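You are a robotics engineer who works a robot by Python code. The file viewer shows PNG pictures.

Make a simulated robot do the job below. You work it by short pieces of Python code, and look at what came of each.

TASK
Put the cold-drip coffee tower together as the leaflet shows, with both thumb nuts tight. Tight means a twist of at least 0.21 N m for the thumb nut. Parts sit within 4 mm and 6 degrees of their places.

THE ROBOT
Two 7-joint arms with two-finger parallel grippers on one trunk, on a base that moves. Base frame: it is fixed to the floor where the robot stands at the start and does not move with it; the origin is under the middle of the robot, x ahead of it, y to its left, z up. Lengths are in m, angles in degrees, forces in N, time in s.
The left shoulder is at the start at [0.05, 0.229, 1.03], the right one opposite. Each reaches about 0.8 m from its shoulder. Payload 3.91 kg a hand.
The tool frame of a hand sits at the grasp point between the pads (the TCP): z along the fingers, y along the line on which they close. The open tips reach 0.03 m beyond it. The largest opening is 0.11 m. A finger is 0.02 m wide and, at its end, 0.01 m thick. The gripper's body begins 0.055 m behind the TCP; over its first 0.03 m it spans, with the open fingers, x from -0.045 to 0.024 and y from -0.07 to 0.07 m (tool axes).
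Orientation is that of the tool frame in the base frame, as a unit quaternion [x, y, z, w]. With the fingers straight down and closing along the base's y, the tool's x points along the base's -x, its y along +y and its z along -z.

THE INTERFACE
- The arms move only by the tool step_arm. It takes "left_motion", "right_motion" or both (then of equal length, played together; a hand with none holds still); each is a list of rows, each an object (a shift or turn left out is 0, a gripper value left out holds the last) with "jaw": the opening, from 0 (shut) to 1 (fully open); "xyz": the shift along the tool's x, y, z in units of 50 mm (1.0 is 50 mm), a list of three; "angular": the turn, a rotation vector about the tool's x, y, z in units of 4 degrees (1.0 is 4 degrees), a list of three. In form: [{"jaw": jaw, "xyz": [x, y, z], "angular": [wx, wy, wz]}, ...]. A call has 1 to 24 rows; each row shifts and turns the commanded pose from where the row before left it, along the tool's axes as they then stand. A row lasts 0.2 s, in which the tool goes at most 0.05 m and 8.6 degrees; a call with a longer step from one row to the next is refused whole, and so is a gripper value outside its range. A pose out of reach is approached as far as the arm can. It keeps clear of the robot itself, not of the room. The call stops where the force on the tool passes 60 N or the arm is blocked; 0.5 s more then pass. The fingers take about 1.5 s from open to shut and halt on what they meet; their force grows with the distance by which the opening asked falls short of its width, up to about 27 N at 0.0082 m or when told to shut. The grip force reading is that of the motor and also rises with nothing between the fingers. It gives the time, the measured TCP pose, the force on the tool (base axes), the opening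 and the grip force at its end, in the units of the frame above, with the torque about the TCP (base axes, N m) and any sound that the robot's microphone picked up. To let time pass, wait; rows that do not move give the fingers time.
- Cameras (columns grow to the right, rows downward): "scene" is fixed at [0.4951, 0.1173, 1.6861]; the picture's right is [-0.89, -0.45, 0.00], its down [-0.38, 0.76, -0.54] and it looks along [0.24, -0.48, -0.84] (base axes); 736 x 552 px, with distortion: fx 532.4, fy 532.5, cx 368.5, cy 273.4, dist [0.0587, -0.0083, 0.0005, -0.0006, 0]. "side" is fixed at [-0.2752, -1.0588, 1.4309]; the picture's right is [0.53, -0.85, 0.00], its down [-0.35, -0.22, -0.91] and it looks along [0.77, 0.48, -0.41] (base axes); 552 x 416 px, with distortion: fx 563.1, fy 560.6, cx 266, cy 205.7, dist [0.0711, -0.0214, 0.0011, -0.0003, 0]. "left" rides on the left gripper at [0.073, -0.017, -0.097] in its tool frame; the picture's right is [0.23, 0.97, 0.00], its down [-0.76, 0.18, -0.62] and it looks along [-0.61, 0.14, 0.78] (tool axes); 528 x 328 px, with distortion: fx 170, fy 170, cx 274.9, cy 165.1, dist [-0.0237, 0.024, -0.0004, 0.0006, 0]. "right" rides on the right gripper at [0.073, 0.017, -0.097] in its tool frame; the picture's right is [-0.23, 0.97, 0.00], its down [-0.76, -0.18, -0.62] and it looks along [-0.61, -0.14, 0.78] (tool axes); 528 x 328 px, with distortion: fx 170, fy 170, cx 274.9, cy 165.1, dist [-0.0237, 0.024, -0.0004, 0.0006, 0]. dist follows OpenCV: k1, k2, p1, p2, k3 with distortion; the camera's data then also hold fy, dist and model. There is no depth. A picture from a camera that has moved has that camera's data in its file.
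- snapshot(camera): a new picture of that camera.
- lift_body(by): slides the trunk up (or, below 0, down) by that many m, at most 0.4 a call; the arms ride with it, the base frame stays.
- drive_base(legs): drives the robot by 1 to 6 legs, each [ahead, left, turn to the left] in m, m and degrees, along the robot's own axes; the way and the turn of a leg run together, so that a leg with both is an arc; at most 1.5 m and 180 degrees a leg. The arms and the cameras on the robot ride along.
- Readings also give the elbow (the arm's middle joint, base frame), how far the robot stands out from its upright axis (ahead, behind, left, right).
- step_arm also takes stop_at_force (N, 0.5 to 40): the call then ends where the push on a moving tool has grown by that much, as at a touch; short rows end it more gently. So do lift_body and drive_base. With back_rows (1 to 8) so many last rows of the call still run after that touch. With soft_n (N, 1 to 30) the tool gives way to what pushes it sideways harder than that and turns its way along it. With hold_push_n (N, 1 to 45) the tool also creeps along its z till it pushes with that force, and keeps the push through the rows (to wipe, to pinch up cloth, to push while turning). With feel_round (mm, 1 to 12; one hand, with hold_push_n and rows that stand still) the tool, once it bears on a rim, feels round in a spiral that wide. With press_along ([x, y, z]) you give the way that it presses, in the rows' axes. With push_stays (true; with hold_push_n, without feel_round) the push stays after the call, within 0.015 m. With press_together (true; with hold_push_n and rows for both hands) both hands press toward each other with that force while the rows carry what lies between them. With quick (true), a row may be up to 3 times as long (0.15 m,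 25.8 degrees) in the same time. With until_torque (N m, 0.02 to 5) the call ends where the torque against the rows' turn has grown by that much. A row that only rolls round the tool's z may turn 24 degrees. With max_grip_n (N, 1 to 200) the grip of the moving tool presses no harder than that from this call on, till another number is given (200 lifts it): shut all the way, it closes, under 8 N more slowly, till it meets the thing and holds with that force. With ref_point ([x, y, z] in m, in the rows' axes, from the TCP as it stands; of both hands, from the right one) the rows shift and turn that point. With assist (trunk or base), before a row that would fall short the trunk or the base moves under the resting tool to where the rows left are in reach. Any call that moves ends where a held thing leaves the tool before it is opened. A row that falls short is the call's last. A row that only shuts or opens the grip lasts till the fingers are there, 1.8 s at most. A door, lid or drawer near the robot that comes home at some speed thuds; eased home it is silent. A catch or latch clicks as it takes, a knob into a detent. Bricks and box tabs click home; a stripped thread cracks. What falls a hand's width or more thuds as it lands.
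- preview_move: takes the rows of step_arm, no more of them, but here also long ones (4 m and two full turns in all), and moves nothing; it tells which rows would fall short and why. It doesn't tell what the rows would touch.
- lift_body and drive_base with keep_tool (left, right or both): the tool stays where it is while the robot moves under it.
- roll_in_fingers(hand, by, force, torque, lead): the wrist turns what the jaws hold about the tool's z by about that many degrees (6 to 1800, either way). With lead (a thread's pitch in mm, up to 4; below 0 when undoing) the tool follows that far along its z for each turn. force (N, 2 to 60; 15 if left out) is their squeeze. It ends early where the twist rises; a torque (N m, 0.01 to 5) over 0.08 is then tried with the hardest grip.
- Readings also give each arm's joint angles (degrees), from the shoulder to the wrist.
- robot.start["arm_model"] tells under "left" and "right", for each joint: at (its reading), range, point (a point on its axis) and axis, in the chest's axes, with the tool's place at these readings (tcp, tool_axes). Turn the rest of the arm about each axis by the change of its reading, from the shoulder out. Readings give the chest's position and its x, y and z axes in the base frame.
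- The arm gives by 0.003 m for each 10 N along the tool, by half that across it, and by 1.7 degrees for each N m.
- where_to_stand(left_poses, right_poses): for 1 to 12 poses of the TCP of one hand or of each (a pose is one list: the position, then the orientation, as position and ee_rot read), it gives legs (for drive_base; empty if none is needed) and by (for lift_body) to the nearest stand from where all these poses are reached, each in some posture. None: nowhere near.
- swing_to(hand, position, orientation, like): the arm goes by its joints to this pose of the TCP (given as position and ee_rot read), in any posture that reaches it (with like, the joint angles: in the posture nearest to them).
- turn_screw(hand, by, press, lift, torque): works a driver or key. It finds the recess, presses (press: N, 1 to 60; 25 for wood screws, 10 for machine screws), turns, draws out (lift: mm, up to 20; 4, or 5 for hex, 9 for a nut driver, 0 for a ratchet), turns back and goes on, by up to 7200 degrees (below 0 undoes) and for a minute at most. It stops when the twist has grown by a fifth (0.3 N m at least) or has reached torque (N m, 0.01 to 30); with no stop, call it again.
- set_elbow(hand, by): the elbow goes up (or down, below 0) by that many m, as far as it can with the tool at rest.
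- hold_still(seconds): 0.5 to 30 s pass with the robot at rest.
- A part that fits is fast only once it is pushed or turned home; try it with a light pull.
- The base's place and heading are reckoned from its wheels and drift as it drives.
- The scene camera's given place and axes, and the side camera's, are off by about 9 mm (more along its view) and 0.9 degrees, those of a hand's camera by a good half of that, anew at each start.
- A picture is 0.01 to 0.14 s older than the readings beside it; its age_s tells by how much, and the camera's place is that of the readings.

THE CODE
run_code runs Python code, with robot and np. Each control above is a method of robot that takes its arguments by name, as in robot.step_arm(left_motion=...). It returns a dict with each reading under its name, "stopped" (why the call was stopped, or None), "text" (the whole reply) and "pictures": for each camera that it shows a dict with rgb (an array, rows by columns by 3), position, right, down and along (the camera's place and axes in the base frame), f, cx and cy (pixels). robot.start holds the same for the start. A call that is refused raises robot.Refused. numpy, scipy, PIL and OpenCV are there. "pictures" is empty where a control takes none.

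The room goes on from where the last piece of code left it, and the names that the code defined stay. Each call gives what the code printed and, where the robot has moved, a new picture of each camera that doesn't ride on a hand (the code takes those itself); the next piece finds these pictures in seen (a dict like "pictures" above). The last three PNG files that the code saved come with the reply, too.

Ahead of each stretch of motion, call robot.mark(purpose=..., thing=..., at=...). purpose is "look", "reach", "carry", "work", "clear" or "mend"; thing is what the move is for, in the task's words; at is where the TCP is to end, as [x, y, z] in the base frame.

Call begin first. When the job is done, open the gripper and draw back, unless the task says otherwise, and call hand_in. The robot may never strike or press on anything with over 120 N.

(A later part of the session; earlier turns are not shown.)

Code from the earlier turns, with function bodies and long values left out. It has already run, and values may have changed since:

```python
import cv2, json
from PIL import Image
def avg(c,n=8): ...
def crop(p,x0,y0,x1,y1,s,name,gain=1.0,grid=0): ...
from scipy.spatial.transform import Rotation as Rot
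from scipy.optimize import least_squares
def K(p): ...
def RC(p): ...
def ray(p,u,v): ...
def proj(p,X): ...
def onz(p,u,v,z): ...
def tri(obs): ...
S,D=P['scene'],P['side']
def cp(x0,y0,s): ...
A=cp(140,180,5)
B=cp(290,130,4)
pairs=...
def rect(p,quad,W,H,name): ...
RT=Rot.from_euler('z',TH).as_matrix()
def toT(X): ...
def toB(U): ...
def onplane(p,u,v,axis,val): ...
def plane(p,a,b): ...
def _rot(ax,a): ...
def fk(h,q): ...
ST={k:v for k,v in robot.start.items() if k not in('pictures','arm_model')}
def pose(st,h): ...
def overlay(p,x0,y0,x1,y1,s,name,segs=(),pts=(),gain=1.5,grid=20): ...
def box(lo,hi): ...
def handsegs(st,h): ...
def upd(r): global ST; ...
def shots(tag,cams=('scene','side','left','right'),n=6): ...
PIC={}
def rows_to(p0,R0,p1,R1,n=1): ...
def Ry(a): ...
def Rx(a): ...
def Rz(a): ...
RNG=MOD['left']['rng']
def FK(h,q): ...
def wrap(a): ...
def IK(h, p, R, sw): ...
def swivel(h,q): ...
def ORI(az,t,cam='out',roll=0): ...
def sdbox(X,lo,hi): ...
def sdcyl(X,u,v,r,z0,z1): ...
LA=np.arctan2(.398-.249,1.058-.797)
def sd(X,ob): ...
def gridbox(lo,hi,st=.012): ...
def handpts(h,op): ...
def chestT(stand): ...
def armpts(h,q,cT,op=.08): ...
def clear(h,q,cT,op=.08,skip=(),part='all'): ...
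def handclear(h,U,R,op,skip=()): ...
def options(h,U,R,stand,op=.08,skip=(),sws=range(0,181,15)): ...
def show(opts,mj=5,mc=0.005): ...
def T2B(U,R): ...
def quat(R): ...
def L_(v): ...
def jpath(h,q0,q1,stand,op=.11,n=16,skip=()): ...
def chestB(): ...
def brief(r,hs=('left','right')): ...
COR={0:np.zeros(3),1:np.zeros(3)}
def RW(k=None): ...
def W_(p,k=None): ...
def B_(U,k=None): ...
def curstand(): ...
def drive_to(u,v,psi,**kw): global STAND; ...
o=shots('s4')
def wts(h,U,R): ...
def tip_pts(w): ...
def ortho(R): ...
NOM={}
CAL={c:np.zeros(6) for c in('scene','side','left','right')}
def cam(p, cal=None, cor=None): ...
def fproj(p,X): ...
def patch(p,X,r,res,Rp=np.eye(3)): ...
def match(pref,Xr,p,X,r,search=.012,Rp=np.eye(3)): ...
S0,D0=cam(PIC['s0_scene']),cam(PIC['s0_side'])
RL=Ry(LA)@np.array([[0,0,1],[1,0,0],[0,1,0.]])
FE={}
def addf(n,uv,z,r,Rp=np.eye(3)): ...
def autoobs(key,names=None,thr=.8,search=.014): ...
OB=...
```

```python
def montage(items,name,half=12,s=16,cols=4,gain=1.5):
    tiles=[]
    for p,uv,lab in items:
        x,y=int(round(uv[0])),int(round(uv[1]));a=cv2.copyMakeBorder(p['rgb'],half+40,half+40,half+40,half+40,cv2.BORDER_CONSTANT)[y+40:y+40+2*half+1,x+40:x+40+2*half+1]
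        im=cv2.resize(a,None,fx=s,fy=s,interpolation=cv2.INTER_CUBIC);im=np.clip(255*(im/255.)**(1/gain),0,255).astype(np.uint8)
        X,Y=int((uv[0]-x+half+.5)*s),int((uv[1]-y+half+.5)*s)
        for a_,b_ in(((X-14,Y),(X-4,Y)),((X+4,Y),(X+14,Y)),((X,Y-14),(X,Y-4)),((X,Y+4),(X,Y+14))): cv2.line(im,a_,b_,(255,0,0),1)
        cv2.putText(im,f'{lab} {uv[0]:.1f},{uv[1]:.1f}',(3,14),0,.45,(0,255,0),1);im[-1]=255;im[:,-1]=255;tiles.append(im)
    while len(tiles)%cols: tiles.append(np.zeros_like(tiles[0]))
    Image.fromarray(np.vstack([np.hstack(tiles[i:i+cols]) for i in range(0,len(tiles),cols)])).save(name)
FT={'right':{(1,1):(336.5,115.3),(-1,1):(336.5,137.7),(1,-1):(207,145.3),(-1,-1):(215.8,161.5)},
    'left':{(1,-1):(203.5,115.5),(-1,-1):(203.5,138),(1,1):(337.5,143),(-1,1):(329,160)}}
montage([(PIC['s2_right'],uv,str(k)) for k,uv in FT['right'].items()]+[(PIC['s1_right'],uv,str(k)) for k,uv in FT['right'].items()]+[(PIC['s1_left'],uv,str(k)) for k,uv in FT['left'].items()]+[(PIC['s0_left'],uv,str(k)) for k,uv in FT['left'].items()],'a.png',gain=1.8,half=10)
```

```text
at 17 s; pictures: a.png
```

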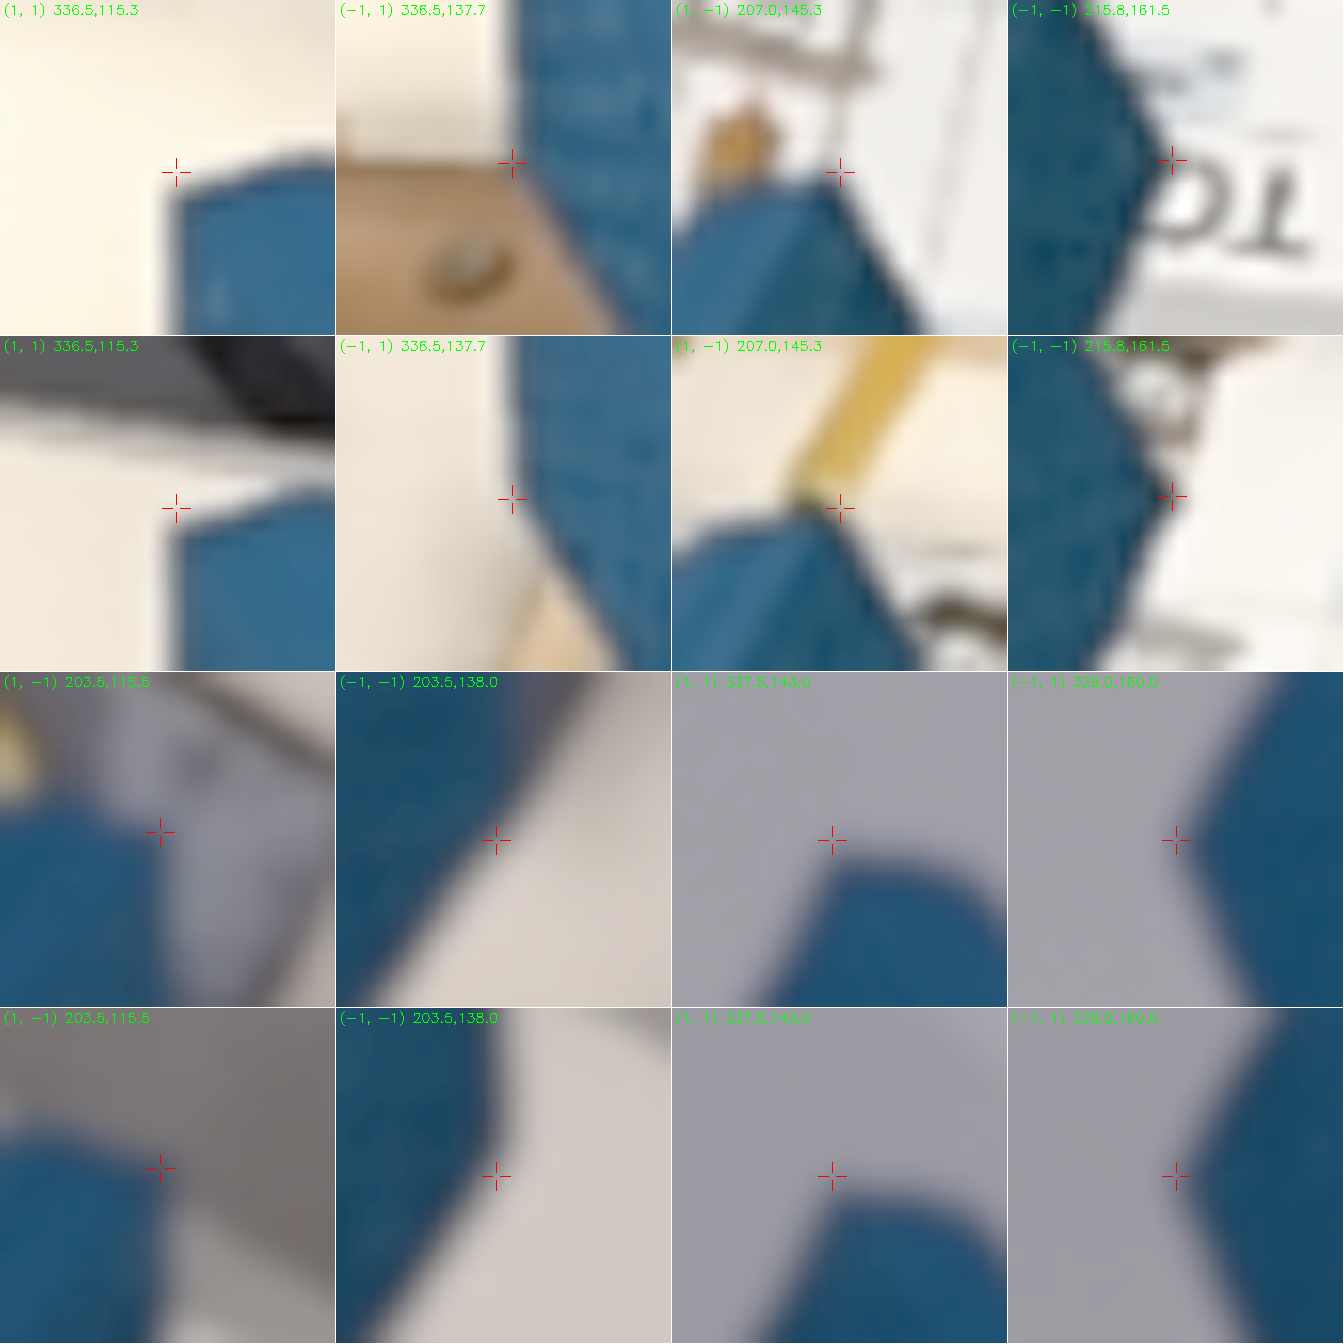

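```python
from scipy.sparse import lil_matrix
FT={'right':{(1,1):(336.3,116.4),(-1,1):(336.4,137.2),(1,-1):(206.4,145.3),(-1,-1):(215.5,161.5)},
    'left':{(1,-1):(203.9,115.6),(-1,-1):(204.0,135.8),(1,1):(337.8,143.6),(-1,1):(329.5,160.2)}}
MAN=[]
for n in['rodL top','rodR top','basecorner','basecorner2','basec3','basec4']:
    FE[n]=dict(X=toT(tri([(S,*pairs[n][0]),(D,*pairs[n][1])])[0]),r=.006,Rp=np.eye(3),uv=None)
    MAN+=[('s0_scene',n,np.array(pairs[n][0]),.5),('s0_side',n,np.array(pairs[n][1]),.6)]
for n in['br1','br2','ye1','ye2','w1','w2','n1','n2','red','funnel','valve']: MAN.append(('s0_side',n,np.array(pairs[n][1]),.5))
MAN.append(('s0_side','h1L',np.array(pairs['shelfhole'][1]),.5))
def toolcam(h,cal=None):
    c=(cal or CAL)[h];t,R=NOM[h];q=dict(PIC['s0_'+h]);q['position']=t+R.T@c[:3];q['right'],q['down'],q['along']=Rot.from_rotvec(c[3:]).as_matrix().T@R;return q
DP={}
_cam0=cam
def cam(p,cal=None,cor=None,dp=None):
    q=_cam0(p,cal,cor);d=(DP if dp is None else dp).get(p['tag']+'_'+p['cam'])
    if d is not None:
        q['position']=q['position']+d[:3];q['right'],q['down'],q['along']=RC(q)@Rot.from_rotvec(d[3:]).as_matrix().T
    return q
def BA(verbose=True):
    obs=[(k,n,m,.45 if 'left' in k else .3) for k,n,m,s in OB]+MAN
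    cnt={}
    for k,n,m,s in obs: cnt[n]=cnt.get(n,0)+1
    obs+=[('s0_scene',n,f['uv'],.1) for n,f in FE.items() if f['uv'] is not None and n in cnt]
    names=list(cnt);keys=sorted({o_[0] for o_ in obs});hk=[k for k in keys if PIC[k]['cam'] in('left','right')];cs=list(CAL);sts=[k for k in sorted(COR) if k>0]
    x0=np.r_[np.concatenate([CAL[c] for c in cs]),np.concatenate([COR[k] for k in sts]),np.concatenate([DP.get(k,np.zeros(6)) for k in hk]),np.concatenate([FE[n]['X'] for n in names]),.0095,.03]
    i1=24;i2=i1+3*len(sts);i3=i2+6*len(hk);X0=np.array([FE[n]['X'] for n in names])
    by={k:[(names.index(n),m,s) for kk,n,m,s in obs if kk==k] for k in keys};by={k:(np.array([a[0] for a in v]),np.array([a[1] for a in v]),np.array([a[2] for a in v])) for k,v in by.items()}
    def un(x): return {c:x[6*i:6*i+6] for i,c in enumerate(cs)},{0:np.zeros(3),**{k:x[i1+3*i:i1+3*i+3] for i,k in enumerate(sts)}},{k:x[i2+6*i:i2+6*i+6] for i,k in enumerate(hk)},x[i3:-2].reshape(-1,3)
    def res(x):
        cal,cor,dp,X=un(x);r=[]
        for k in keys:
            i,m,s=by[k];e=((fproj(cam(PIC[k],cal,cor,dp),X[i])-m)/s[:,None]).ravel();r.append(e/(1+(e/2.)**2)**.25)
        for h in FT:
            r.append(((fproj(toolcam(h,cal),np.array([[a*x[-2],b*.055,x[-1]] for a,b in FT[h]]))-np.array(list(FT[h].values())))/.3).ravel())
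        for c in cs: r.append(cal[c]/(np.array([.005,.005,.009,.01,.01,.01]) if c in('scene','side') else np.array([.003,.003,.005,.006,.006,.006])))
        for k in sts: r.append((cor[k]-cor[k-1])/[.004,.004,.006])
        for k in hk: r.append(dp[k]/[.0006,.0006,.0006,.0015,.0015,.0015])
        r.append(((X-X0)/.03).ravel());r.append([(x[-2]-.0097)/.0005,(x[-1]-.03)/.0005]);return np.concatenate(r)
    s=least_squares(res,x0,x_scale=.001,max_nfev=15);cal,cor,dp,X=un(s.x);CAL.update(cal);COR.update(cor);DP.update(dp)
    for n,x in zip(names,X): FE[n]['X']=x.copy()
    cov=np.sqrt(np.diag(np.linalg.inv(s.jac.T@s.jac)))
    if verbose:
        for i,c in enumerate(cs): print(c,(CAL[c][:3]*1e3).round(1),np.degrees(CAL[c][3:]).round(2),'+-',(cov[6*i:6*i+3]*1e3).round(1),np.degrees(cov[6*i+3:6*i+6]).round(2))
        print('cor',{k:(round(v[0]*1e3,1),round(v[1]*1e3,1),round(np.degrees(v[2]),2)) for k,v in COR.items()},'tip',s.x[-2:])
        print({k:round(float(np.median(np.abs(fproj(cam(PIC[k]),X[by[k][0]])-by[k][1]))),2) for k in keys})
        for h in FT: print(h,(fproj(toolcam(h),np.array([[a*s.x[-2],b*.055,s.x[-1]] for a,b in FT[h]]))-np.array(list(FT[h].values()))).round(2).ravel())
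    return dict(zip(names,cov[i3:-2].reshape(-1,3)))
import time;t=time.time();sig=BA();print(time.time()-t)
OB=[]
for key in['s0_side','s0_right','s1_right','s2_right','s3_right','s4_right','s1_left','s2_left','s4_left']: OB+=autoobs(key,thr=.82,search=.006)
sig=BA()
for n in sig:
    if not n.startswith('lf'): print(n,FE[n]['X'],(sig[n]*1e3).round(1))
```

```text
scene [1.3 6.8 9.7] [-0.23 -0.31 -0.17] +- [2.2 2.3 1.7] [0.13 0.12 0.11]
side [-3.8  3.2 17.3] [-0.41 -0.26 -0.07] +- [3.  2.9 2.7] [0.14 0.14 0.15]
left [3.  0.1 4.6] [-0.22 -0.27  0.04] +- [0.3 0.4 0.5] [0.11 0.11 0.08]
right [4.  0.2 1.2] [ 0.1  -0.12  0.42] +- [0.3 0.4 0.5] [0.1  0.1  0.09]
cor {0: (np.float64(0.0), np.float64(0.0), np.float64(0.0)), 1: (np.float64(-1.5), np.float64(-1.0), np.float64(0.04)), 2: (np.float64(-1.6), np.float64(-1.5), np.float64(-0.13))} tip [0.0091 0.0297]
{'s0_right': 0.25, 's0_scene': 0.01, 's0_side': 0.07, 's1_left': 0.09, 's1_right': 0.11, 's2_left': 0.07, 's2_right': 0.06, 's3_right': 0.08, 's4_left': 0.08, 's4_right': 0.05}
right [-0.11  0.33  0.14 -0.35 -0.03  0.01  0.11 -0.04]
left [-0.2  -0.27  0.37  0.21  0.27  0.02 -0.4   0.08]
10.938285827636719
scene [2.6 6.9 8.2] [-0.29 -0.42 -0.23] +- [2.1 2.2 1.5] [0.12 0.12 0.11]
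side [-2.9  3.7 15.3] [-0.46 -0.29 -0.07] +- [2.9 2.9 2.6] [0.14 0.14 0.15]
left [2.8 0.1 4.8] [-0.22 -0.19  0.06] +- [0.3 0.4 0.5] [0.11 0.11 0.08]
right [3.9 0.3 1.3] [ 0.14 -0.09  0.42] +- [0.3 0.4 0.5] [0.09 0.1  0.09]
cor {0: (np.float64(0.0), np.float64(0.0), np.float64(0.0)), 1: (np.float64(-1.0), np.float64(-0.9), np.float64(0.08)), 2: (np.float64(-0.8), np.float64(-1.5), np.float64(-0.09))} tip [0.0091 0.0298]
{'s0_right': 0.08, 's0_scene': 0.01, 's0_side': 0.06, 's1_left': 0.23, 's1_right': 0.07, 's2_left': 0.09, 's2_right': 0.05, 's3_right': 0.08, 's4_left': 0.11, 's4_right': 0.06}
right [-0.1   0.34  0.13 -0.34 -0.04  0.02  0.09 -0.03]
left [-0.2  -0.26  0.35  0.23  0.26  0.   -0.4   0.07]
n1 [ 0.0881 -0.6941  0.8053] [1.2 1.2 1.6]
br2 [ 0.1508 -0.6985  0.9302] [1.2 1.2 1.4]
ye2 [ 0.151  -0.7579  0.9078] [1.3 1.3 1.4]
n2 [ 0.0759 -0.7577  0.8059] [1.2 1.4 1.7]
bdB [ 0.1803 -0.5472  0.7819] [1.3 1.3 2. ]
bdC [ 0.0546 -0.7964  0.7847] [1.3 1.8 2.2]
br1 [ 0.1501 -0.5789  0.93  ] [1.1 1.1 1.3]
red [ 0.2922 -0.2711  0.7863] [1.7 1.3 2.2]
h1R [ 0.393  -0.3385  0.8014] [2.2 1.5 2.7]
h2R [ 0.4723 -0.331   0.8013] [2.6 1.6 3.1]
ring [ 0.1438 -0.2899  0.8105] [1.5 1.2 2.6]
blk2 [ 0.0817 -0.6407  0.795 ] [1.4 2.2 3.1]
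bdA [ 0.054  -0.5488  0.7824] [1.1 1.2 1.9]
ye1 [ 0.1508 -0.6389  0.9082] [1.2 1.2 1.4]
filterdisc [ 0.5165 -0.4625  0.7802] [2.3 1.6 2.6]
valve [ 0.3945 -0.0572  0.8328] [2.2 1.5 2.5]
blk1 [ 0.0803 -0.5791  0.7964] [2.5 4.5 6.7]
funnel [ 0.3139 -0.059   0.8311] [2.  1.5 2.4]
rodL top [ 0.1443 -0.2198  1.0989] [1.6 1.3 1.7]
rodR top [ 0.1458 -0.3595  1.0993] [1.5 1.3 1.5]
basecorner [ 0.0824 -0.389   0.7975] [1.4 1.4 2.1]
basecorner2 [ 0.0811 -0.1934  0.8006] [1.6 1.4 2.4]
basec3 [ 0.2076 -0.388   0.7995] [1.7 1.4 2.2]
basec4 [ 0.2057 -0.1915  0.7991] [1.8 1.5 2.5]
w1 [ 0.1197 -0.6009  0.794 ] [1.2 1.3 1.8]
w2 [ 0.1163 -0.638   0.7939] [1.2 1.3 1.8]
h1L [ 0.3786 -0.1997  0.8018] [2.  1.4 2.4]
at 17 s; pictures: none, as the robot has not moved
```

```python
def C_(key): return cam(PIC[key])
def circ(u,v,z,r,n=48): a=np.linspace(0,2*np.pi,n+1);return np.stack([u+r*np.cos(a),v+r*np.sin(a),np.full(n+1,z)],1)
def view(p,X,half,s,segs=(),pts=(),gain=1.2,lab=''):
    uv=fproj(p,X)[0];x,y=int(round(uv[0])),int(round(uv[1]));m=half+300
    x=int(np.clip(x,-200,p['rgb'].shape[1]+200));y=int(np.clip(y,-200,p['rgb'].shape[0]+200))
    a=cv2.copyMakeBorder(p['rgb'],m,m,m,m,cv2.BORDER_CONSTANT)[y+300:y+300+2*half+1,x+300:x+300+2*half+1]
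    im=cv2.resize(a,None,fx=s,fy=s,interpolation=cv2.INTER_CUBIC);im=np.clip(255*(im/255.)**(1/gain),0,255).astype(np.uint8)
    f=lambda w:(int(round((w[0]-x+half+.5)*s*16-8)),int(round((w[1]-y+half+.5)*s*16-8)))
    for sg in segs:
        w=fproj(p,sg)
        for i,(a_,b_) in enumerate(zip(w[:-1],w[1:])):
            if len(w)<10 or i%2==0: cv2.line(im,f(a_),f(b_),(255,0,255),1,cv2.LINE_AA,4)
    for P_ in pts: cv2.circle(im,f(fproj(p,P_)[0]),32,(255,0,0),-1,cv2.LINE_AA,4)
    cv2.putText(im,f"{p['tag']}_{p['cam']} {lab} x0={x-half} y0={y-half} s={s}",(3,14),0,.45,(0,255,0),1);im[-1]=255;im[:,-1]=255;return im
def sheet(ims,name,cols=2):
    H=max(i.shape[0] for i in ims);W=max(i.shape[1] for i in ims);ims=[cv2.copyMakeBorder(i,0,H-i.shape[0],0,W-i.shape[1],cv2.BORDER_CONSTANT) for i in ims]
    while len(ims)%cols: ims.append(np.zeros_like(ims[0]))
    Image.fromarray(np.vstack([np.hstack(ims[i:i+cols]) for i in range(0,len(ims),cols)])).save(name)
R3,R4,S0,D0=C_('s3_right'),C_('s4_right'),C_('s0_scene'),C_('s0_side')
a3=cp(320,50,9);a4=cp(280,20,9)
print('carafe mouth',tri([(R3,*a3(430,668)),(R4,*a4(326,660))]))
print('filter knob',tri([(R3,*a3(447,246)),(R4,*a4(305,202)),(S0,*B(125,76))]))
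print('lid',tri([(R4,*a4(322,1015)),(D0,380+515/8-.5,200+445/8-.5)]))
ZT=.780
print('table',[onz(S0,*uv,ZT).round(4) for uv in [(286,499.5),(116,264),(623,211)]],onz(R4,845/2.5,438/2.5,ZT),onz(R4,838/2.5,20/2.5,ZT))
for a,b in [((328,115),(322,123.5)),((495,18.5),(478.5,177.5)),((382.5,255.5),(270.5,240))]: print('leaflet',tri([(S0,*a),(D0,*b)]))
print('foot',onz(R4,690/2.5,66/2.5,ZT+.002),onz(R4,746/2.5,427/2.5,ZT+.002))
L4=C_('s4_left');L2=C_('s2_left')
n1_,o1=plane(D0,(696/2.5,100/2.5),(693/2.5,380/2.5));n2_,o2=plane(L4,(750/2.5,445/2.5),(762/2.5,515/2.5));print('corner',np.linalg.solve([n1_,n2_,[0,0,1]],[n1_@o1,n2_@o2,.9]))
n1_,o1=plane(D0,(140/2.5,100/2.5),(205/2.5,500/2.5));n2_,o2=plane(L4,(1000/2.5,86/2.5),(1300/2.5,68/2.5));print('fridge front',np.linalg.solve([n1_,n2_,[0,0,1]],[n1_@o1,n2_@o2,1.]))
for n in('amber','blue','sieve'): print(n,tri([(S0,*pairs[n][0]),(D0,*pairs[n][1])]))
X=tri([(R3,*a3(430,668)),(R4,*a4(326,660))])[0]
sg=[circ(*X,.02),circ(X[0],X[1],ZT,.036),circ(X[0],X[1],ZT+.04,.036)]
sheet([view(R3,X,28,11,sg),view(R4,X,28,11,sg)],'a.png')
X2=np.array([.249,-.55,.797])+Ry(LA)@[0,0,.23]+[-.003,.008,-.016]
ims=[]
for k in('s0_scene','s0_side','s3_right','s4_left'):
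    pt=patch(C_(k),FE['lf9']['X']+RL@[.02,0.0,0],.05,.00016,RL);ims.append(np.clip(pt[::-1,::-1],0,255).astype(np.uint8))
sheet(ims,'b.png')
```

```text
carafe mouth (array([ 0.5053, -0.5633,  0.8838]), [1.3, 1.3])
filter knob (array([ 0.515 , -0.4621,  0.837 ]), [1.5, 1.2, 0.9])
lid (array([ 0.5126, -0.6939,  0.7854]), [3.2, 3.2])
table [array([-0.0024,  0.0064,  0.78  ]), array([0.5728, 0.0103, 0.78  ]), array([ 0.0045, -0.8683,  0.78  ])] [ 0.5783 -0.8661  0.78  ] [ 0.5786 -0.4038  0.78  ]
leaflet (array([ 0.3938, -0.4055,  1.043 ]), [1.1, 1.1])
leaflet (array([ 0.3979, -0.8235,  1.0427]), [1.0, 1.0])
leaflet (array([ 0.2459, -0.4072,  0.7803]), [0.4, 0.4])
foot [ 0.4378 -0.409   0.782 ] [ 0.441  -0.8232  0.782 ]
corner [0.5815 0.0271 0.9   ]
fridge front [-0.0551  0.0349  1.    ]
amber (array([ 0.2296, -0.0618,  0.8855]), [0.9, 0.9])
blue (array([ 0.1393, -0.0638,  0.9086]), [1.0, 1.0])
sieve (array([ 0.1469, -0.4568,  0.8008]), [0.5, 0.5])
at 17 s; pictures: a.png, b.png
```

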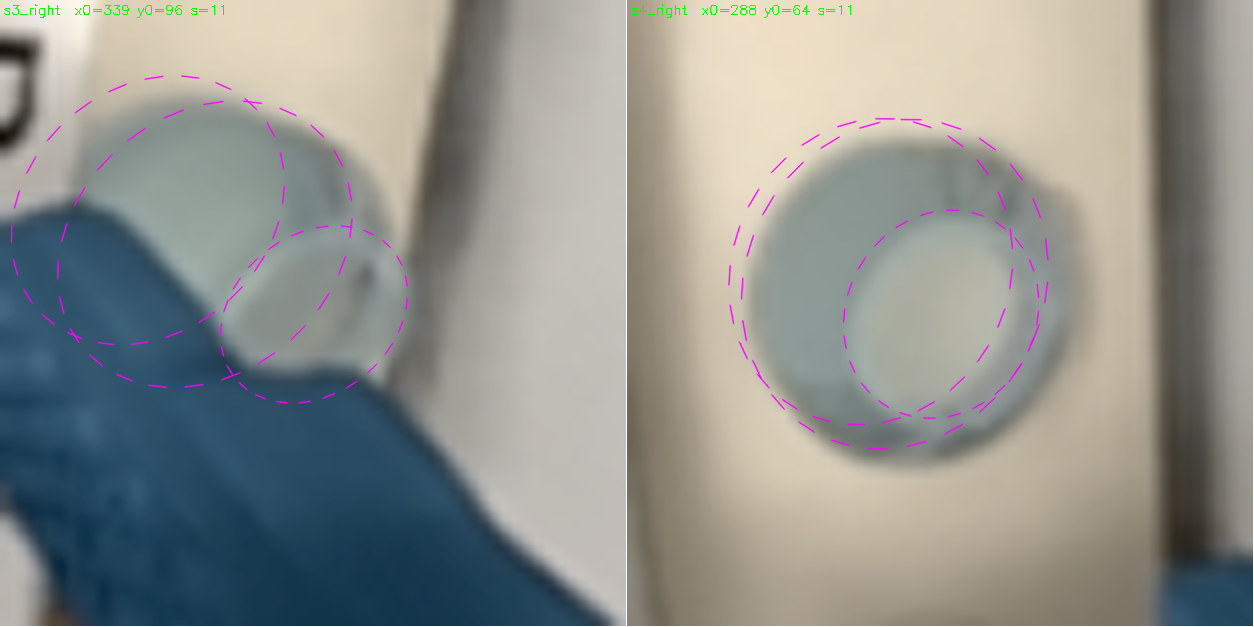

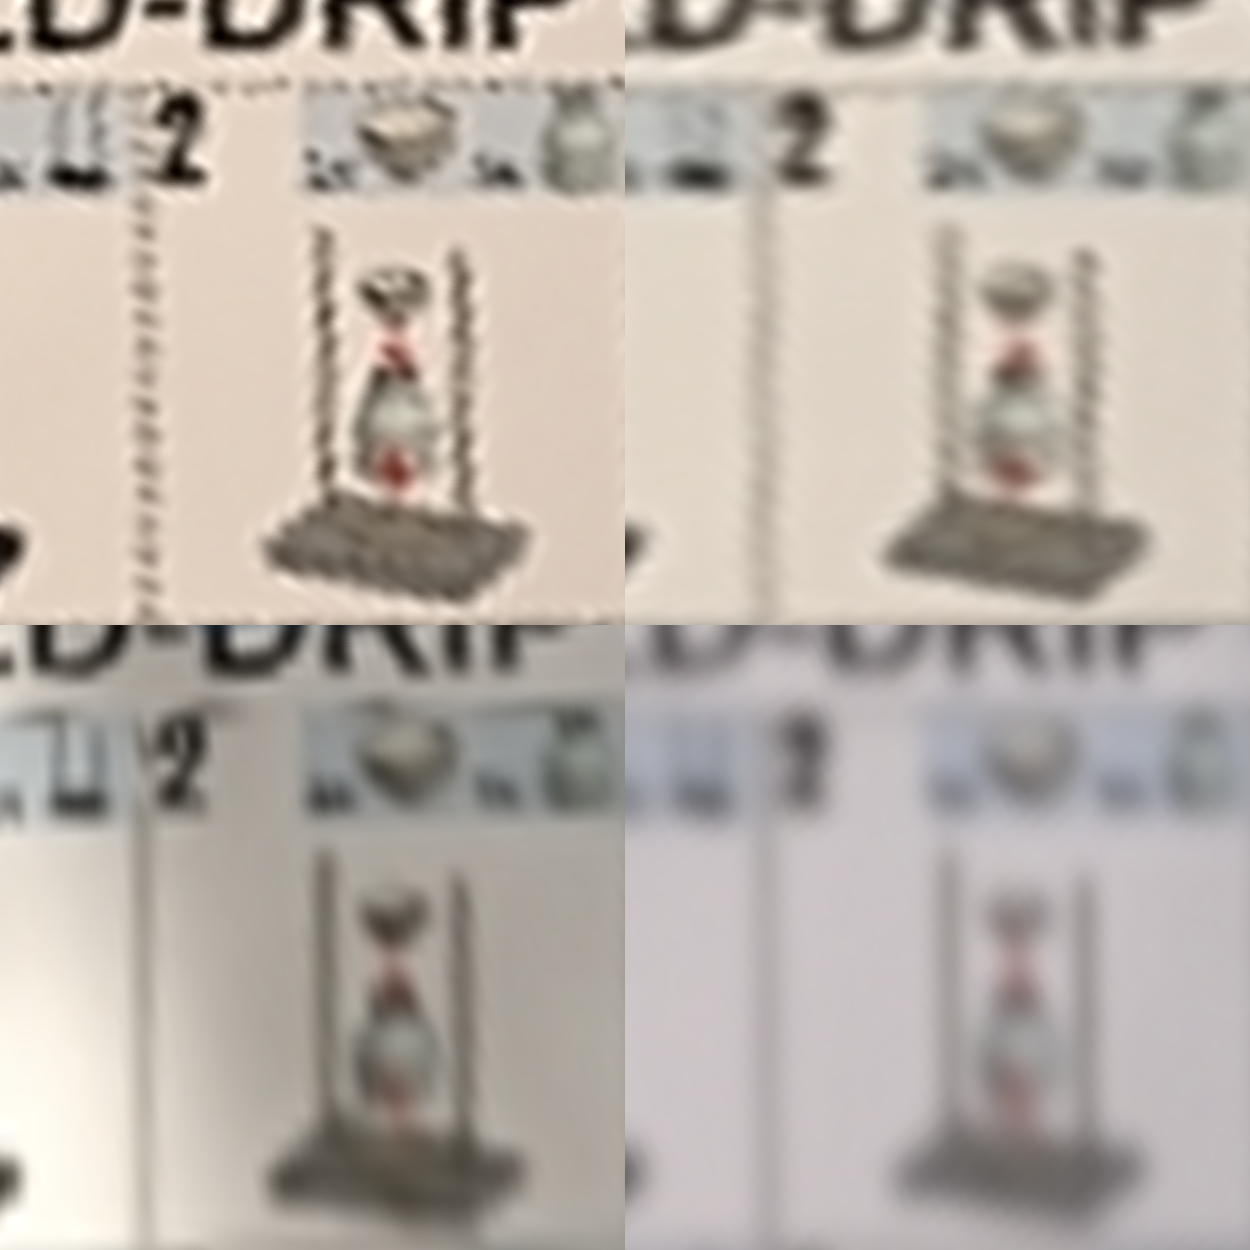

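```python
LA=np.arctan2(.396-.247,1.043-.780)
def sd(X,ob):
    if ob[0]=='b': return sdbox(X,ob[1],ob[2])
    if ob[0]=='c': return sdcyl(X,*ob[1:])
    Y=(X-[.247,0,.780])@Ry(LA); return sdbox(Y,(-.002,-.826,0),(.005,-.404,.303))
TC=np.array([.1447,-.290]);RODL=np.array([.1443,-.2198]);RODR=np.array([.1458,-.3595])
OBS={'table':('b',(-.002,-.87,.75),(.578,.01,.780)),'wall':('b',(.581,-3,0),(2,3,3)),'fridge':('b',(-.06,.025,0),(1,1,2)),'counter':('b',(-2,-2,0),(.6,-.875,.925)),'appl':('b',(-2,-2,0),(.6,-1.05,1.25)),
'leaflet':('l',),'rodL':('c',*RODL,.004,.8,1.1),'rodR':('c',*RODR,.004,.8,1.1),'base':('b',(.081,-.389,.78),(.208,-.191,.80)),
'rack':('b',(.076,-.107,.78),(.441,-.02,.816)),'blue':('c',.1393,-.0638,.039,.82,.909),'amber':('c',.2296,-.0618,.028,.82,.886),'funnel':('c',.314,-.059,.029,.81,.832),'valve':('c',.3945,-.0572,.021,.81,.834),
'br1':('c',.150,-.579,.009,.78,.93),'ye1':('c',.151,-.639,.007,.78,.908),'br2':('c',.151,-.6985,.009,.78,.93),'ye2':('c',.151,-.758,.007,.78,.908),'sieve':('c',.147,-.457,.029,.78,.801),
'n1':('c',.088,-.694,.013,.78,.806),'n2':('c',.076,-.758,.013,.78,.806),'sh1':('b',(.352,-.36,.78),(.42,-.178,.802)),'sh2':('b',(.431,-.353,.78),(.5,-.17,.802)),'filter':('c',.5155,-.462,.01,.78,.838),'lid':('c',.513,-.694,.025,.78,.82),'carafe':('c',.513,-.567,.036,.78,.88)}
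def best(h,poses,stand,op,skip=(),sws=range(15,166,15),zs=(1.278,),wb=1):
    # poses: list of (U,R) done with one trunk height and about one swivel
    b=(-1,)
    for z in zs:
        cT=chestT((*stand[:3],z))
        for sw in sws:
            m=9;qs=[]
            for U,R in poses:
                qq=[q for q in IK(h,cT[1].T@(np.array(U)-cT[0]),cT[1].T@R,sw) if q[1]<90 and q[5]*wb>0 and q[3]>22 and np.minimum(q-RNG[:,0],RNG[:,1]-q).min()>5]
                if not qq: m=-1;break
                c_=clear(h,qq[0],cT,op,skip,'arm');qs.append(qq[0].round().astype(int).tolist())
                if c_[0]<m: m,w=c_
                if m<b[0]: break
            if m>b[0]: b=(m,w,z,sw,qs)
    return b
def tcpfor(Pt,R,d=.018): return np.array(Pt)-R[:,2]*d
print('carafe pick')
for st in[(-.217,-.46,40),(-.217,-.49,45),(-.217,-.50,50),(-.217,-.52,55)]:
    for t in(0,15,25):
        R=ORI(90,t);U=tcpfor((.513,-.567,.868),R);print(st,t,best('right',[(U,R),(U+[0,0,.12],R),(U+[0,0,.29],R)],st,.06,['carafe']))
print('carafe place hand')
for t in(15,25):
    for az in(0,15,30,45,60): R=ORI(az,t);U=tcpfor((*TC,.888),R);print(t,az,[handclear('right',U+[0,0,dz],R,.055,['base'])[0] for dz in(0,.1)])
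print('funnel pick hand')
for az,t,cm in[(-90,0,'out'),(90,10,'in'),(90,20,'in'),(60,20,'in'),(45,20,'in'),(45,30,'in'),(30,20,'in'),(0,15,'in'),(45,20,'out'),(45,30,'out'),(30,25,'out'),(60,30,'out')]:
    R=ORI(az,t,cm);U=tcpfor((.314,-.059,.831),R,.02);print(az,t,cm,handclear('left',U,R,.07,['funnel']))
```

```text
carafe pick
(-0.217, -0.46, 40) 0 (0.014, 'wall', 1.278, 75, [[49, 51, -50, 43, -111, 77, -64], [58, 61, -53, 58, -107, 90, -58], [92, 64, -75, 58, -99, 105, -57]])
(-0.217, -0.46, 40) 15 (0.016, 'wall', 1.278, 105, [[61, 59, -86, 42, -68, 61, -76], [87, 69, -105, 58, -67, 68, -67], [128, 66, -135, 59, -59, 83, -64]])
(-0.217, -0.46, 40) 25 (0.018, 'wall', 1.278, 105, [[56, 60, -81, 38, -55, 60, -88], [82, 72, -100, 57, -57, 65, -75], [131, 69, -139, 59, -50, 79, -69]])
(-0.217, -0.49, 45) 0 (0.013, 'wall', 1.278, 75, [[42, 56, -43, 49, -112, 77, -60], [51, 66, -45, 63, -107, 90, -54], [91, 69, -74, 63, -98, 106, -53]])
(-0.217, -0.49, 45) 15 (0.014, 'wall', 1.278, 90, [[43, 63, -55, 49, -84, 65, -70], [58, 75, -64, 63, -82, 74, -61], [120, 75, -115, 64, -73, 89, -57]])
(-0.217, -0.49, 45) 25 (0.014, 'leaflet', 1.278, 90, [[38, 63, -50, 45, -73, 63, -80], [47, 76, -53, 62, -72, 70, -68], [124, 79, -120, 64, -64, 84, -61]])
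(-0.217, -0.5, 50) 0 (0.012, 'wall', 1.278, 75, [[30, 60, -30, 54, -113, 78, -58], [36, 71, -29, 67, -107, 91, -53], [90, 77, -73, 67, -97, 106, -51]])
(-0.217, -0.5, 50) 15 (0.014, 'wall', 1.278, 90, [[28, 68, -40, 53, -86, 64, -68], [33, 80, -39, 67, -82, 74, -59], [145, 81, -140, 68, -73, 89, -56]])
(-0.217, -0.5, 50) 25 (0.002, 'leaflet', 1.278, 75, [[15, 62, -14, 50, -88, 68, -77], [7, 73, -1, 66, -86, 78, -66], [58, 86, -41, 68, -77, 92, -58]])
(-0.217, -0.52, 55) 0 (0.012, 'wall', 1.278, 75, [[18, 63, -18, 58, -113, 78, -56], [18, 73, -11, 70, -107, 91, -51], [88, 83, -70, 70, -97, 107, -49]])
(-0.217, -0.52, 55) 15 (0.011, 'leaflet', 1.278, 75, [[7, 63, -5, 57, -100, 71, -66], [-4, 73, 10, 70, -95, 82, -57], [19, 89, -2, 71, -85, 97, -52]])
(-0.217, -0.52, 55) 25 (0.001, 'leaflet', 1.278, 75, [[2, 63, 0, 54, -89, 68, -75], [-13, 72, 20, 69, -86, 78, -64], [-57, 86, 74, 71, -77, 91, -56]])
carafe place hand
15 0 [(0.006, 'rodL'), (0.006, 'rodL')]
15 15 [(0.003, 'rodR'), (0.003, 'rodR')]
15 30 [(-0.003, 'rodR'), (-0.003, 'rodR')]
15 45 [(-0.006, 'rodR'), (-0.002, 'rodR')]
15 60 [(-0.02, 'rodR'), (0.003, 'rodR')]
25 0 [(0.009, 'rodL'), (0.009, 'rodL')]
25 15 [(0.003, 'rodR'), (0.003, 'rodR')]
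25 30 [(-0.003, 'rodR'), (-0.003, 'rodR')]
25 45 [(-0.002, 'rodR'), (-0.002, 'rodR')]
25 60 [(-0.01, 'rodR'), (-0.007, 'rodR')]
funnel pick hand
-90 0 out [(0.005, 'rack'), (0.007, 'amber'), (0.015, 'valve')]
90 10 in [(0.003, 'rack'), (0.006, 'amber'), (0.015, 'valve')]
90 20 in [(0.002, 'rack'), (0.006, 'amber'), (0.015, 'valve')]
60 20 in [(-0.001, 'amber'), (0.002, 'rack'), (0.017, 'valve')]
45 20 in [(0.002, 'rack'), (0.003, 'amber'), (0.026, 'valve')]
45 30 in [(-0.004, 'amber'), (0.001, 'rack'), (0.025, 'valve')]
30 20 in [(0.002, 'rack'), (0.007, 'amber'), (0.035, 'fridge')]
0 15 in [(0.003, 'rack'), (0.008, 'blue'), (0.018, 'amber')]
45 20 out [(0.002, 'rack'), (0.003, 'amber'), (0.013, 'fridge')]
45 30 out [(-0.004, 'amber'), (0.001, 'rack'), (0.025, 'valve')]
30 25 out [(0.002, 'rack'), (0.003, 'amber'), (0.026, 'fridge')]
60 30 out [(-0.005, 'amber'), (0.001, 'rack'), (0.016, 'valve')]
at 17 s; pictures: none, as the robot has not moved
```

```python
def evalstand(st):
    out={}
    R=ORI(0,25);U=tcpfor((*TC,.888),R);out['carafe']=best('right',[(U,R),(U+[-.1,0,.03],R)],st,.055,['base'])
    R=ORI(-90,0);U=tcpfor((.314,-.059,.831),R,.02);out['funnel pick']=best('left',[(U,R),(U+[0,0,.12],R)],st,.07,['funnel'])
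    R=ORI(-120,0);U=tcpfor((*TC,.915),R,.02);out['funnel place']=best('left',[(U,R),(U+[0,0,.08],R)],st,.07,['base'])
    for nm,xy,az in(('br1',(.15,-.579),0),('br2',(.151,-.6985),0),('rodL',RODL,15),('rodR',RODR,45)):
        R=ORI(az,60);out[nm]=best('right',[(np.array([*xy,z]),R) for z in((.9,1.0) if nm[0]=='b' else (.92,1.07,1.23))],st,.04,[nm])
    return out
for st in[(-.22,-.45,0),(-.22,-.45,-12),(-.22,-.52,-5),(-.32,-.45,0),(-.32,-.40,10)]:
    print(st)
    for k,v in evalstand(st).items(): print('   ',k,v)
```

```text
(-0.22, -0.45, 0)
    carafe (0.009, 'self', 1.278, 60, [[52, -13, -93, 80, -153, 91, 94], [51, -16, -100, 94, -150, 104, 108]])
    funnel pick (0.019, 'fridge', 1.278, 30, [[37, 25, -12, 54, -153, 89, -95], [41, 29, -11, 70, -149, 108, -91]])
    funnel place (-0.002, 'fridge', 1.278, 120, [[100, 34, -133, 116, -100, 53, -38], [113, 37, -132, 122, -88, 58, -42]])
    br1 (0.04, 'self', 1.278, 60, [[27, 41, -88, 120, 148, 80, 95], [33, 44, -83, 137, 158, 91, 84]])
    br2 (-1,)
    rodL (-1,)
    rodR (-1,)
(-0.22, -0.45, -12)
    carafe (-1,)
    funnel pick (-0.015, 'fridge', 1.278, 45, [[19, 40, -5, 68, -141, 89, -88], [23, 47, -2, 82, -134, 106, -83]])
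    funnel place (-0.031, 'fridge', 1.278, 105, [[86, 59, -119, 126, -112, 66, -35], [104, 61, -122, 132, -99, 71, -37]])
    br1 (0.045, 'counter', 1.278, 15, [[-4, 20, -49, 114, 145, 53, 53], [0, 17, -47, 130, 154, 70, 40]])
    br2 (-1,)
    rodL (-1,)
    rodR (-1,)
(-0.22, -0.52, -5)
    carafe (-1,)
    funnel pick (0.021, 'fridge', 1.278, 30, [[34, 32, -1, 48, -153, 87, -105], [37, 38, 0, 66, -149, 106, -100]])
    funnel place (-0.005, 'fridge', 1.278, 75, [[31, 60, -53, 122, -121, 89, -62], [42, 63, -51, 128, -109, 97, -59]])
    br1 (0.022, 'counter', 1.278, 45, [[26, 24, -87, 112, 148, 82, 86], [32, 24, -81, 127, 156, 95, 75]])
    br2 (0.014, 'counter', 1.278, 30, [[-10, 31, -41, 120, 147, 52, 61], [-6, 32, -38, 137, 159, 68, 48]])
    rodL (-1,)
    rodR (-1,)
(-0.32, -0.45, 0)
    carafe (0.045, 'rodL', 1.278, 60, [[55, -16, -85, 61, -151, 80, 80], [54, -13, -91, 83, -151, 95, 94]])
    funnel pick (-1,)
    funnel place (0.021, 'rodR', 1.278, 120, [[96, 29, -128, 93, -86, 55, -59], [107, 31, -127, 99, -78, 61, -61]])
    br1 (-1,)
    br2 (-1,)
    rodL (-1,)
    rodR (-1,)
(-0.32, -0.4, 10)
    carafe (0.045, 'rodL', 1.278, 60, [[52, 6, -81, 84, -153, 88, 85], [52, 6, -87, 102, -152, 101, 100]])
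    funnel pick (-1,)
    funnel place (0.02, 'rodR', 1.278, 120, [[93, 8, -125, 79, -79, 57, -63], [103, 11, -121, 85, -73, 63, -63]])
    br1 (-1,)
    br2 (-1,)
    rodL (0.077, 'rodR', 1.278, 120, [[81, -15, -135, 80, -157, 73, 130], [101, -8, -120, 98, -144, 79, 121], [117, -1, -105, 101, -127, 80, 106]])
    rodR (-1,)
at 17 s; pictures: none, as the robot has not moved
```

```python
_e=np.zeros((0,3))
def clearA(h,q,cT,skip=()):
    f=FK(h,q);c,Rc=cT
    t7=np.linspace(0,1,7)[:,None];t12=np.linspace(0,1,9)[:,None]
    X=np.vstack([f['S']+(f['E0']-f['S'])*t7,f['E']-f['a4']*.018,f['E']+f['a4']*.018,f['F']+(f['W']-f['F'])*t12,f['W']-f['a6']*.018,f['W']+f['a6']*.018,f['W']+f['R'][:,2]*.06])
    r=np.r_[np.linspace(.06,.052,7),.06,.06,np.linspace(.045,.036,9),.042,.042,.039]
    d=np.minimum(sdbox(X[5:],(-.08,-.11,-.09),(.10,.11,.1))-.05,np.minimum(sdcyl(X[5:],0,0,.10,-.6,0),sdcyl(X[5:],0,0,.12,0,.45)))-r[5:];b=(d.min(),'self')
    X=X@Rc.T+c
    for k,ob in OBS.items():
        if k in skip or (ob[0]=='c' and ob[5]<X[:,2].min()-.11): continue
        d=(sd(X,ob)-r).min()
        if d<b[0]: b=(d,k)
    return round(float(b[0]),3),b[1]
def best(h,poses,stand,op=0,skip=(),sws=range(0,166,15),zs=(1.278,),wb=1,jm=8):
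    b=(-1,)
    for z in zs:
        cT=chestT((*stand[:3],z))
        for sw in sws:
            qs=[]
            for U,R in poses:
                qq=[q for q in IK(h,cT[1].T@(np.array(U)-cT[0]),cT[1].T@R,sw) if q[1]<90 and q[5]*wb>15 and q[3]>24 and np.minimum(q-RNG[:,0],RNG[:,1]-q).min()>jm]
                if not qq or (qs and np.abs(qq[0]-qs[-1]).max()>80): qs=None;break
                qs.append(qq[0])
            if not qs: continue
            m,w=min(clearA(h,q,cT,skip) for q in qs)
            if m>b[0]: b=(m,w,z,sw,[q.round().astype(int).tolist() for q in qs])
    return b
OBS['carafeT']=('c',*TC,.036,.8,.895);OBS['funnelT']=('c',*TC,.029,.8,.92)
for t in(60,70):
  for cm in('out','in'):
    print(t,cm,'rodL',[(az,handclear('right',np.array([*RODL,.905]),ORI(az,t,cm),.035,['rodL'])[0]) for az in(-15,0,15,30)],'own',handclear('right',np.array([*RODR,.905]),ORI(45,t,cm),.035)[:2])
    print('   br1',[(az,handclear('right',np.array([.15,-.579,.895]),ORI(az,t,cm),.04,['br1'])[0]) for az in(-20,0,20,35)])
t0=time.time()
for st in[(-.30,-.45,0),(-.30,-.40,15),(-.36,-.45,0),(-.36,-.38,10),(-.36,-.45,20),(-.42,-.40,5)]:
    print(st)
    for cm in('out','in'):
      for wb in(1,-1):
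        res={}
        for nm,xy,azs in(('br1',(.15,-.579),(-10,10,25)),('br2',(.151,-.6985),(-20,0,20)),('rodL',RODL,(0,20)),('rodR',RODR,(15,40,65))):
            res[nm]=max((best('right',[(np.array([*xy,z]),ORI(az,62,cm)) for z in((.895,1.0) if nm[0]=='b' else (.91,1.07,1.22))],st,0,[nm],zs=(1.15,),wb=wb)[:4]+(az,) for az in azs),key=lambda a:a[0])
        print('  ',cm,wb,res)
print(time.time()-t0)
```

```text
60 out rodL [(-15, (0.004, 'carafeT')), (0, (0.002, 'carafeT')), (15, (0.003, 'carafeT')), (30, (-0.006, 'funnelT'))] own [(-0.003, 'carafeT'), (-0.001, 'funnelT')]
   br1 [(-20, (0.017, 'ye1')), (0, (0.018, 'ye1')), (20, (0.015, 'ye1')), (35, (0.008, 'ye1'))]
60 in rodL [(-15, (0.004, 'carafeT')), (0, (0.002, 'carafeT')), (15, (0.003, 'carafeT')), (30, (-0.004, 'funnelT'))] own [(-0.003, 'carafeT'), (-0.001, 'funnelT')]
   br1 [(-20, (0.017, 'ye1')), (0, (0.018, 'ye1')), (20, (0.015, 'ye1')), (35, (0.008, 'ye1'))]
70 out rodL [(-15, (0.003, 'carafeT')), (0, (0.002, 'carafeT')), (15, (0.002, 'carafeT')), (30, (-0.005, 'funnelT'))] own [(-0.003, 'carafeT'), (-0.001, 'funnelT')]
   br1 [(-20, (0.018, 'ye1')), (0, (0.018, 'ye1')), (20, (0.015, 'ye1')), (35, (0.008, 'ye1'))]
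70 in rodL [(-15, (0.003, 'carafeT')), (0, (0.002, 'carafeT')), (15, (0.002, 'carafeT')), (30, (-0.008, 'funnelT'))] own [(-0.003, 'carafeT'), (-0.001, 'funnelT')]
   br1 [(-20, (0.018, 'ye1')), (0, (0.018, 'ye1')), (20, (0.015, 'ye1')), (35, (0.008, 'ye1'))]
(-0.3, -0.45, 0)
   out 1 {'br1': (0.067, 'counter', 1.15, 15, -10), 'br2': (-1, -20), 'rodL': (-1, 0), 'rodR': (0.087, 'self', 1.15, 135, 15)}
   out -1 {'br1': (0.084, 'self', 1.15, 105, -10), 'br2': (-1, -20), 'rodL': (-1, 0), 'rodR': (0.109, 'funnelT', 1.15, 105, 40)}
   in 1 {'br1': (0.067, 'counter', 1.15, 15, -10), 'br2': (-1, -20), 'rodL': (-1, 0), 'rodR': (0.087, 'self', 1.15, 135, 15)}
   in -1 {'br1': (0.084, 'self', 1.15, 105, -10), 'br2': (-1, -20), 'rodL': (-1, 0), 'rodR': (0.109, 'funnelT', 1.15, 105, 40)}
(-0.3, -0.4, 15)
   out 1 {'br1': (-1, -10), 'br2': (-1, -20), 'rodL': (0.059, 'funnelT', 1.15, 135, 20), 'rodR': (0.057, 'br1', 1.15, 30, 65)}
   out -1 {'br1': (-1, -10), 'br2': (-1, -20), 'rodL': (0.059, 'funnelT', 1.15, 135, 20), 'rodR': (0.074, 'self', 1.15, 120, 15)}
   in 1 {'br1': (-1, -10), 'br2': (-1, -20), 'rodL': (0.059, 'funnelT', 1.15, 135, 20), 'rodR': (0.041, 'counter', 1.15, 75, 65)}
   in -1 {'br1': (-1, -10), 'br2': (-1, -20), 'rodL': (0.059, 'funnelT', 1.15, 135, 20), 'rodR': (0.074, 'self', 1.15, 120, 15)}
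(-0.36, -0.45, 0)
   out 1 {'br1': (0.052, 'self', 1.15, 0, -10), 'br2': (0.073, 'counter', 1.15, 0, 20), 'rodL': (-1, 0), 'rodR': (0.09, 'funnelT', 1.15, 135, 15)}
   out -1 {'br1': (0.102, 'ye1', 1.15, 105, -10), 'br2': (0.074, 'ye1', 1.15, 105, -20), 'rodL': (-1, 0), 'rodR': (0.109, 'funnelT', 1.15, 90, 40)}
   in 1 {'br1': (0.052, 'self', 1.15, 0, -10), 'br2': (0.073, 'counter', 1.15, 0, 20), 'rodL': (-1, 0), 'rodR': (0.09, 'funnelT', 1.15, 135, 15)}
   in -1 {'br1': (0.102, 'ye1', 1.15, 105, -10), 'br2': (0.074, 'ye1', 1.15, 105, -20), 'rodL': (-1, 0), 'rodR': (0.109, 'funnelT', 1.15, 90, 40)}
(-0.36, -0.38, 10)
   out 1 {'br1': (0.071, 'ye1', 1.15, 15, 25), 'br2': (0.073, 'counter', 1.15, 0, 20), 'rodL': (0.079, 'funnelT', 1.15, 105, 0), 'rodR': (0.066, 'br1', 1.15, 90, 65)}
   out -1 {'br1': (0.102, 'ye1', 1.15, 15, -10), 'br2': (0.074, 'ye1', 1.15, 15, -20), 'rodL': (0.079, 'funnelT', 1.15, 90, 0), 'rodR': (0.109, 'funnelT', 1.15, 90, 40)}
   in 1 {'br1': (0.066, 'self', 1.15, 0, 25), 'br2': (0.073, 'counter', 1.15, 0, 20), 'rodL': (0.079, 'funnelT', 1.15, 105, 0), 'rodR': (-1, 15)}
   in -1 {'br1': (0.102, 'ye1', 1.15, 15, -10), 'br2': (0.092, 'ye2', 1.15, 15, 0), 'rodL': (0.079, 'funnelT', 1.15, 90, 0), 'rodR': (0.109, 'funnelT', 1.15, 90, 40)}
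(-0.36, -0.45, 20)
   out 1 {'br1': (-1, -10), 'br2': (-1, -20), 'rodL': (0.079, 'funnelT', 1.15, 120, 0), 'rodR': (0.057, 'br1', 1.15, 30, 65)}
   out -1 {'br1': (-1, -10), 'br2': (-1, -20), 'rodL': (0.079, 'funnelT', 1.15, 120, 0), 'rodR': (0.109, 'funnelT', 1.15, 105, 40)}
   in 1 {'br1': (-1, -10), 'br2': (-1, -20), 'rodL': (0.079, 'funnelT', 1.15, 120, 0), 'rodR': (0.044, 'counter', 1.15, 75, 65)}
   in -1 {'br1': (-1, -10), 'br2': (-1, -20), 'rodL': (0.079, 'funnelT', 1.15, 120, 0), 'rodR': (0.109, 'funnelT', 1.15, 105, 40)}
(-0.42, -0.4, 5)
   out 1 {'br1': (0.071, 'ye1', 1.15, 0, 25), 'br2': (0.073, 'counter', 1.15, 0, 20), 'rodL': (0.059, 'funnelT', 1.15, 120, 20), 'rodR': (0.057, 'br1', 1.15, 75, 65)}
   out -1 {'br1': (0.102, 'ye1', 1.15, 15, -10), 'br2': (0.084, 'appl', 1.15, 105, 0), 'rodL': (0.079, 'funnelT', 1.15, 90, 0), 'rodR': (0.109, 'funnelT', 1.15, 90, 40)}
   in 1 {'br1': (0.071, 'ye1', 1.15, 0, 25), 'br2': (0.073, 'counter', 1.15, 0, 20), 'rodL': (0.059, 'funnelT', 1.15, 120, 20), 'rodR': (0.055, 'br1', 1.15, 0, 65)}
   in -1 {'br1': (0.102, 'ye1', 1.15, 15, -10), 'br2': (0.092, 'ye2', 1.15, 0, 0), 'rodL': (0.079, 'funnelT', 1.15, 90, 0), 'rodR': (0.109, 'funnelT', 1.15, 30, 40)}
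7.8027184009552
at 17 s; pictures: none, as the robot has not moved
```

```python
robot.mark(purpose='reach',thing='carafe',at=L_(ST['right_position']))
r=drive_to(-.222,-.49,43,keep_tool='right');brief(r)
o=shots('s5')
crop(o['right'],0,0,528,328,2.5,'a.png',1.2,40)
```

```text
stand 3 [-0.2179 -0.4643 20.1178  1.2774]
t 19.5 stopped: stopped in leg 1: the robot was blocked (the scanner: something stands in the base's way); the commanded pose is now the measured one
  left T [ 0.2143 -0.3062  1.3064] z [ 0.  0. -1.] x [-0.939 -0.345  0.   ] F [-0.6, 0.5, -1.7] M [0.01, 0.01, 0.0] w 0.1102 g 0.0 q [110.7, 8.0, -78.5, 71.2, -74.2, 109.6, -112.0] sw 91
  right T [ 0.4176 -0.5658  1.1997] z [-0.007  0.179 -0.984] x [-0.042  0.983  0.179] F [-0.5, 0.5, 1.0] M [0.02, -0.02, -0.02] w 0.1099 g 0.0 q [112.7, 45.2, -108.6, 68.3, -66.5, 87.5, -51.3] sw 101
  > stops so far: 2
  > stopped in leg 1: the robot was blocked (the scanner: something stands in the base's way); the commanded pose is now the measured one
at 20 s; pictures: scene, side, a.png
```

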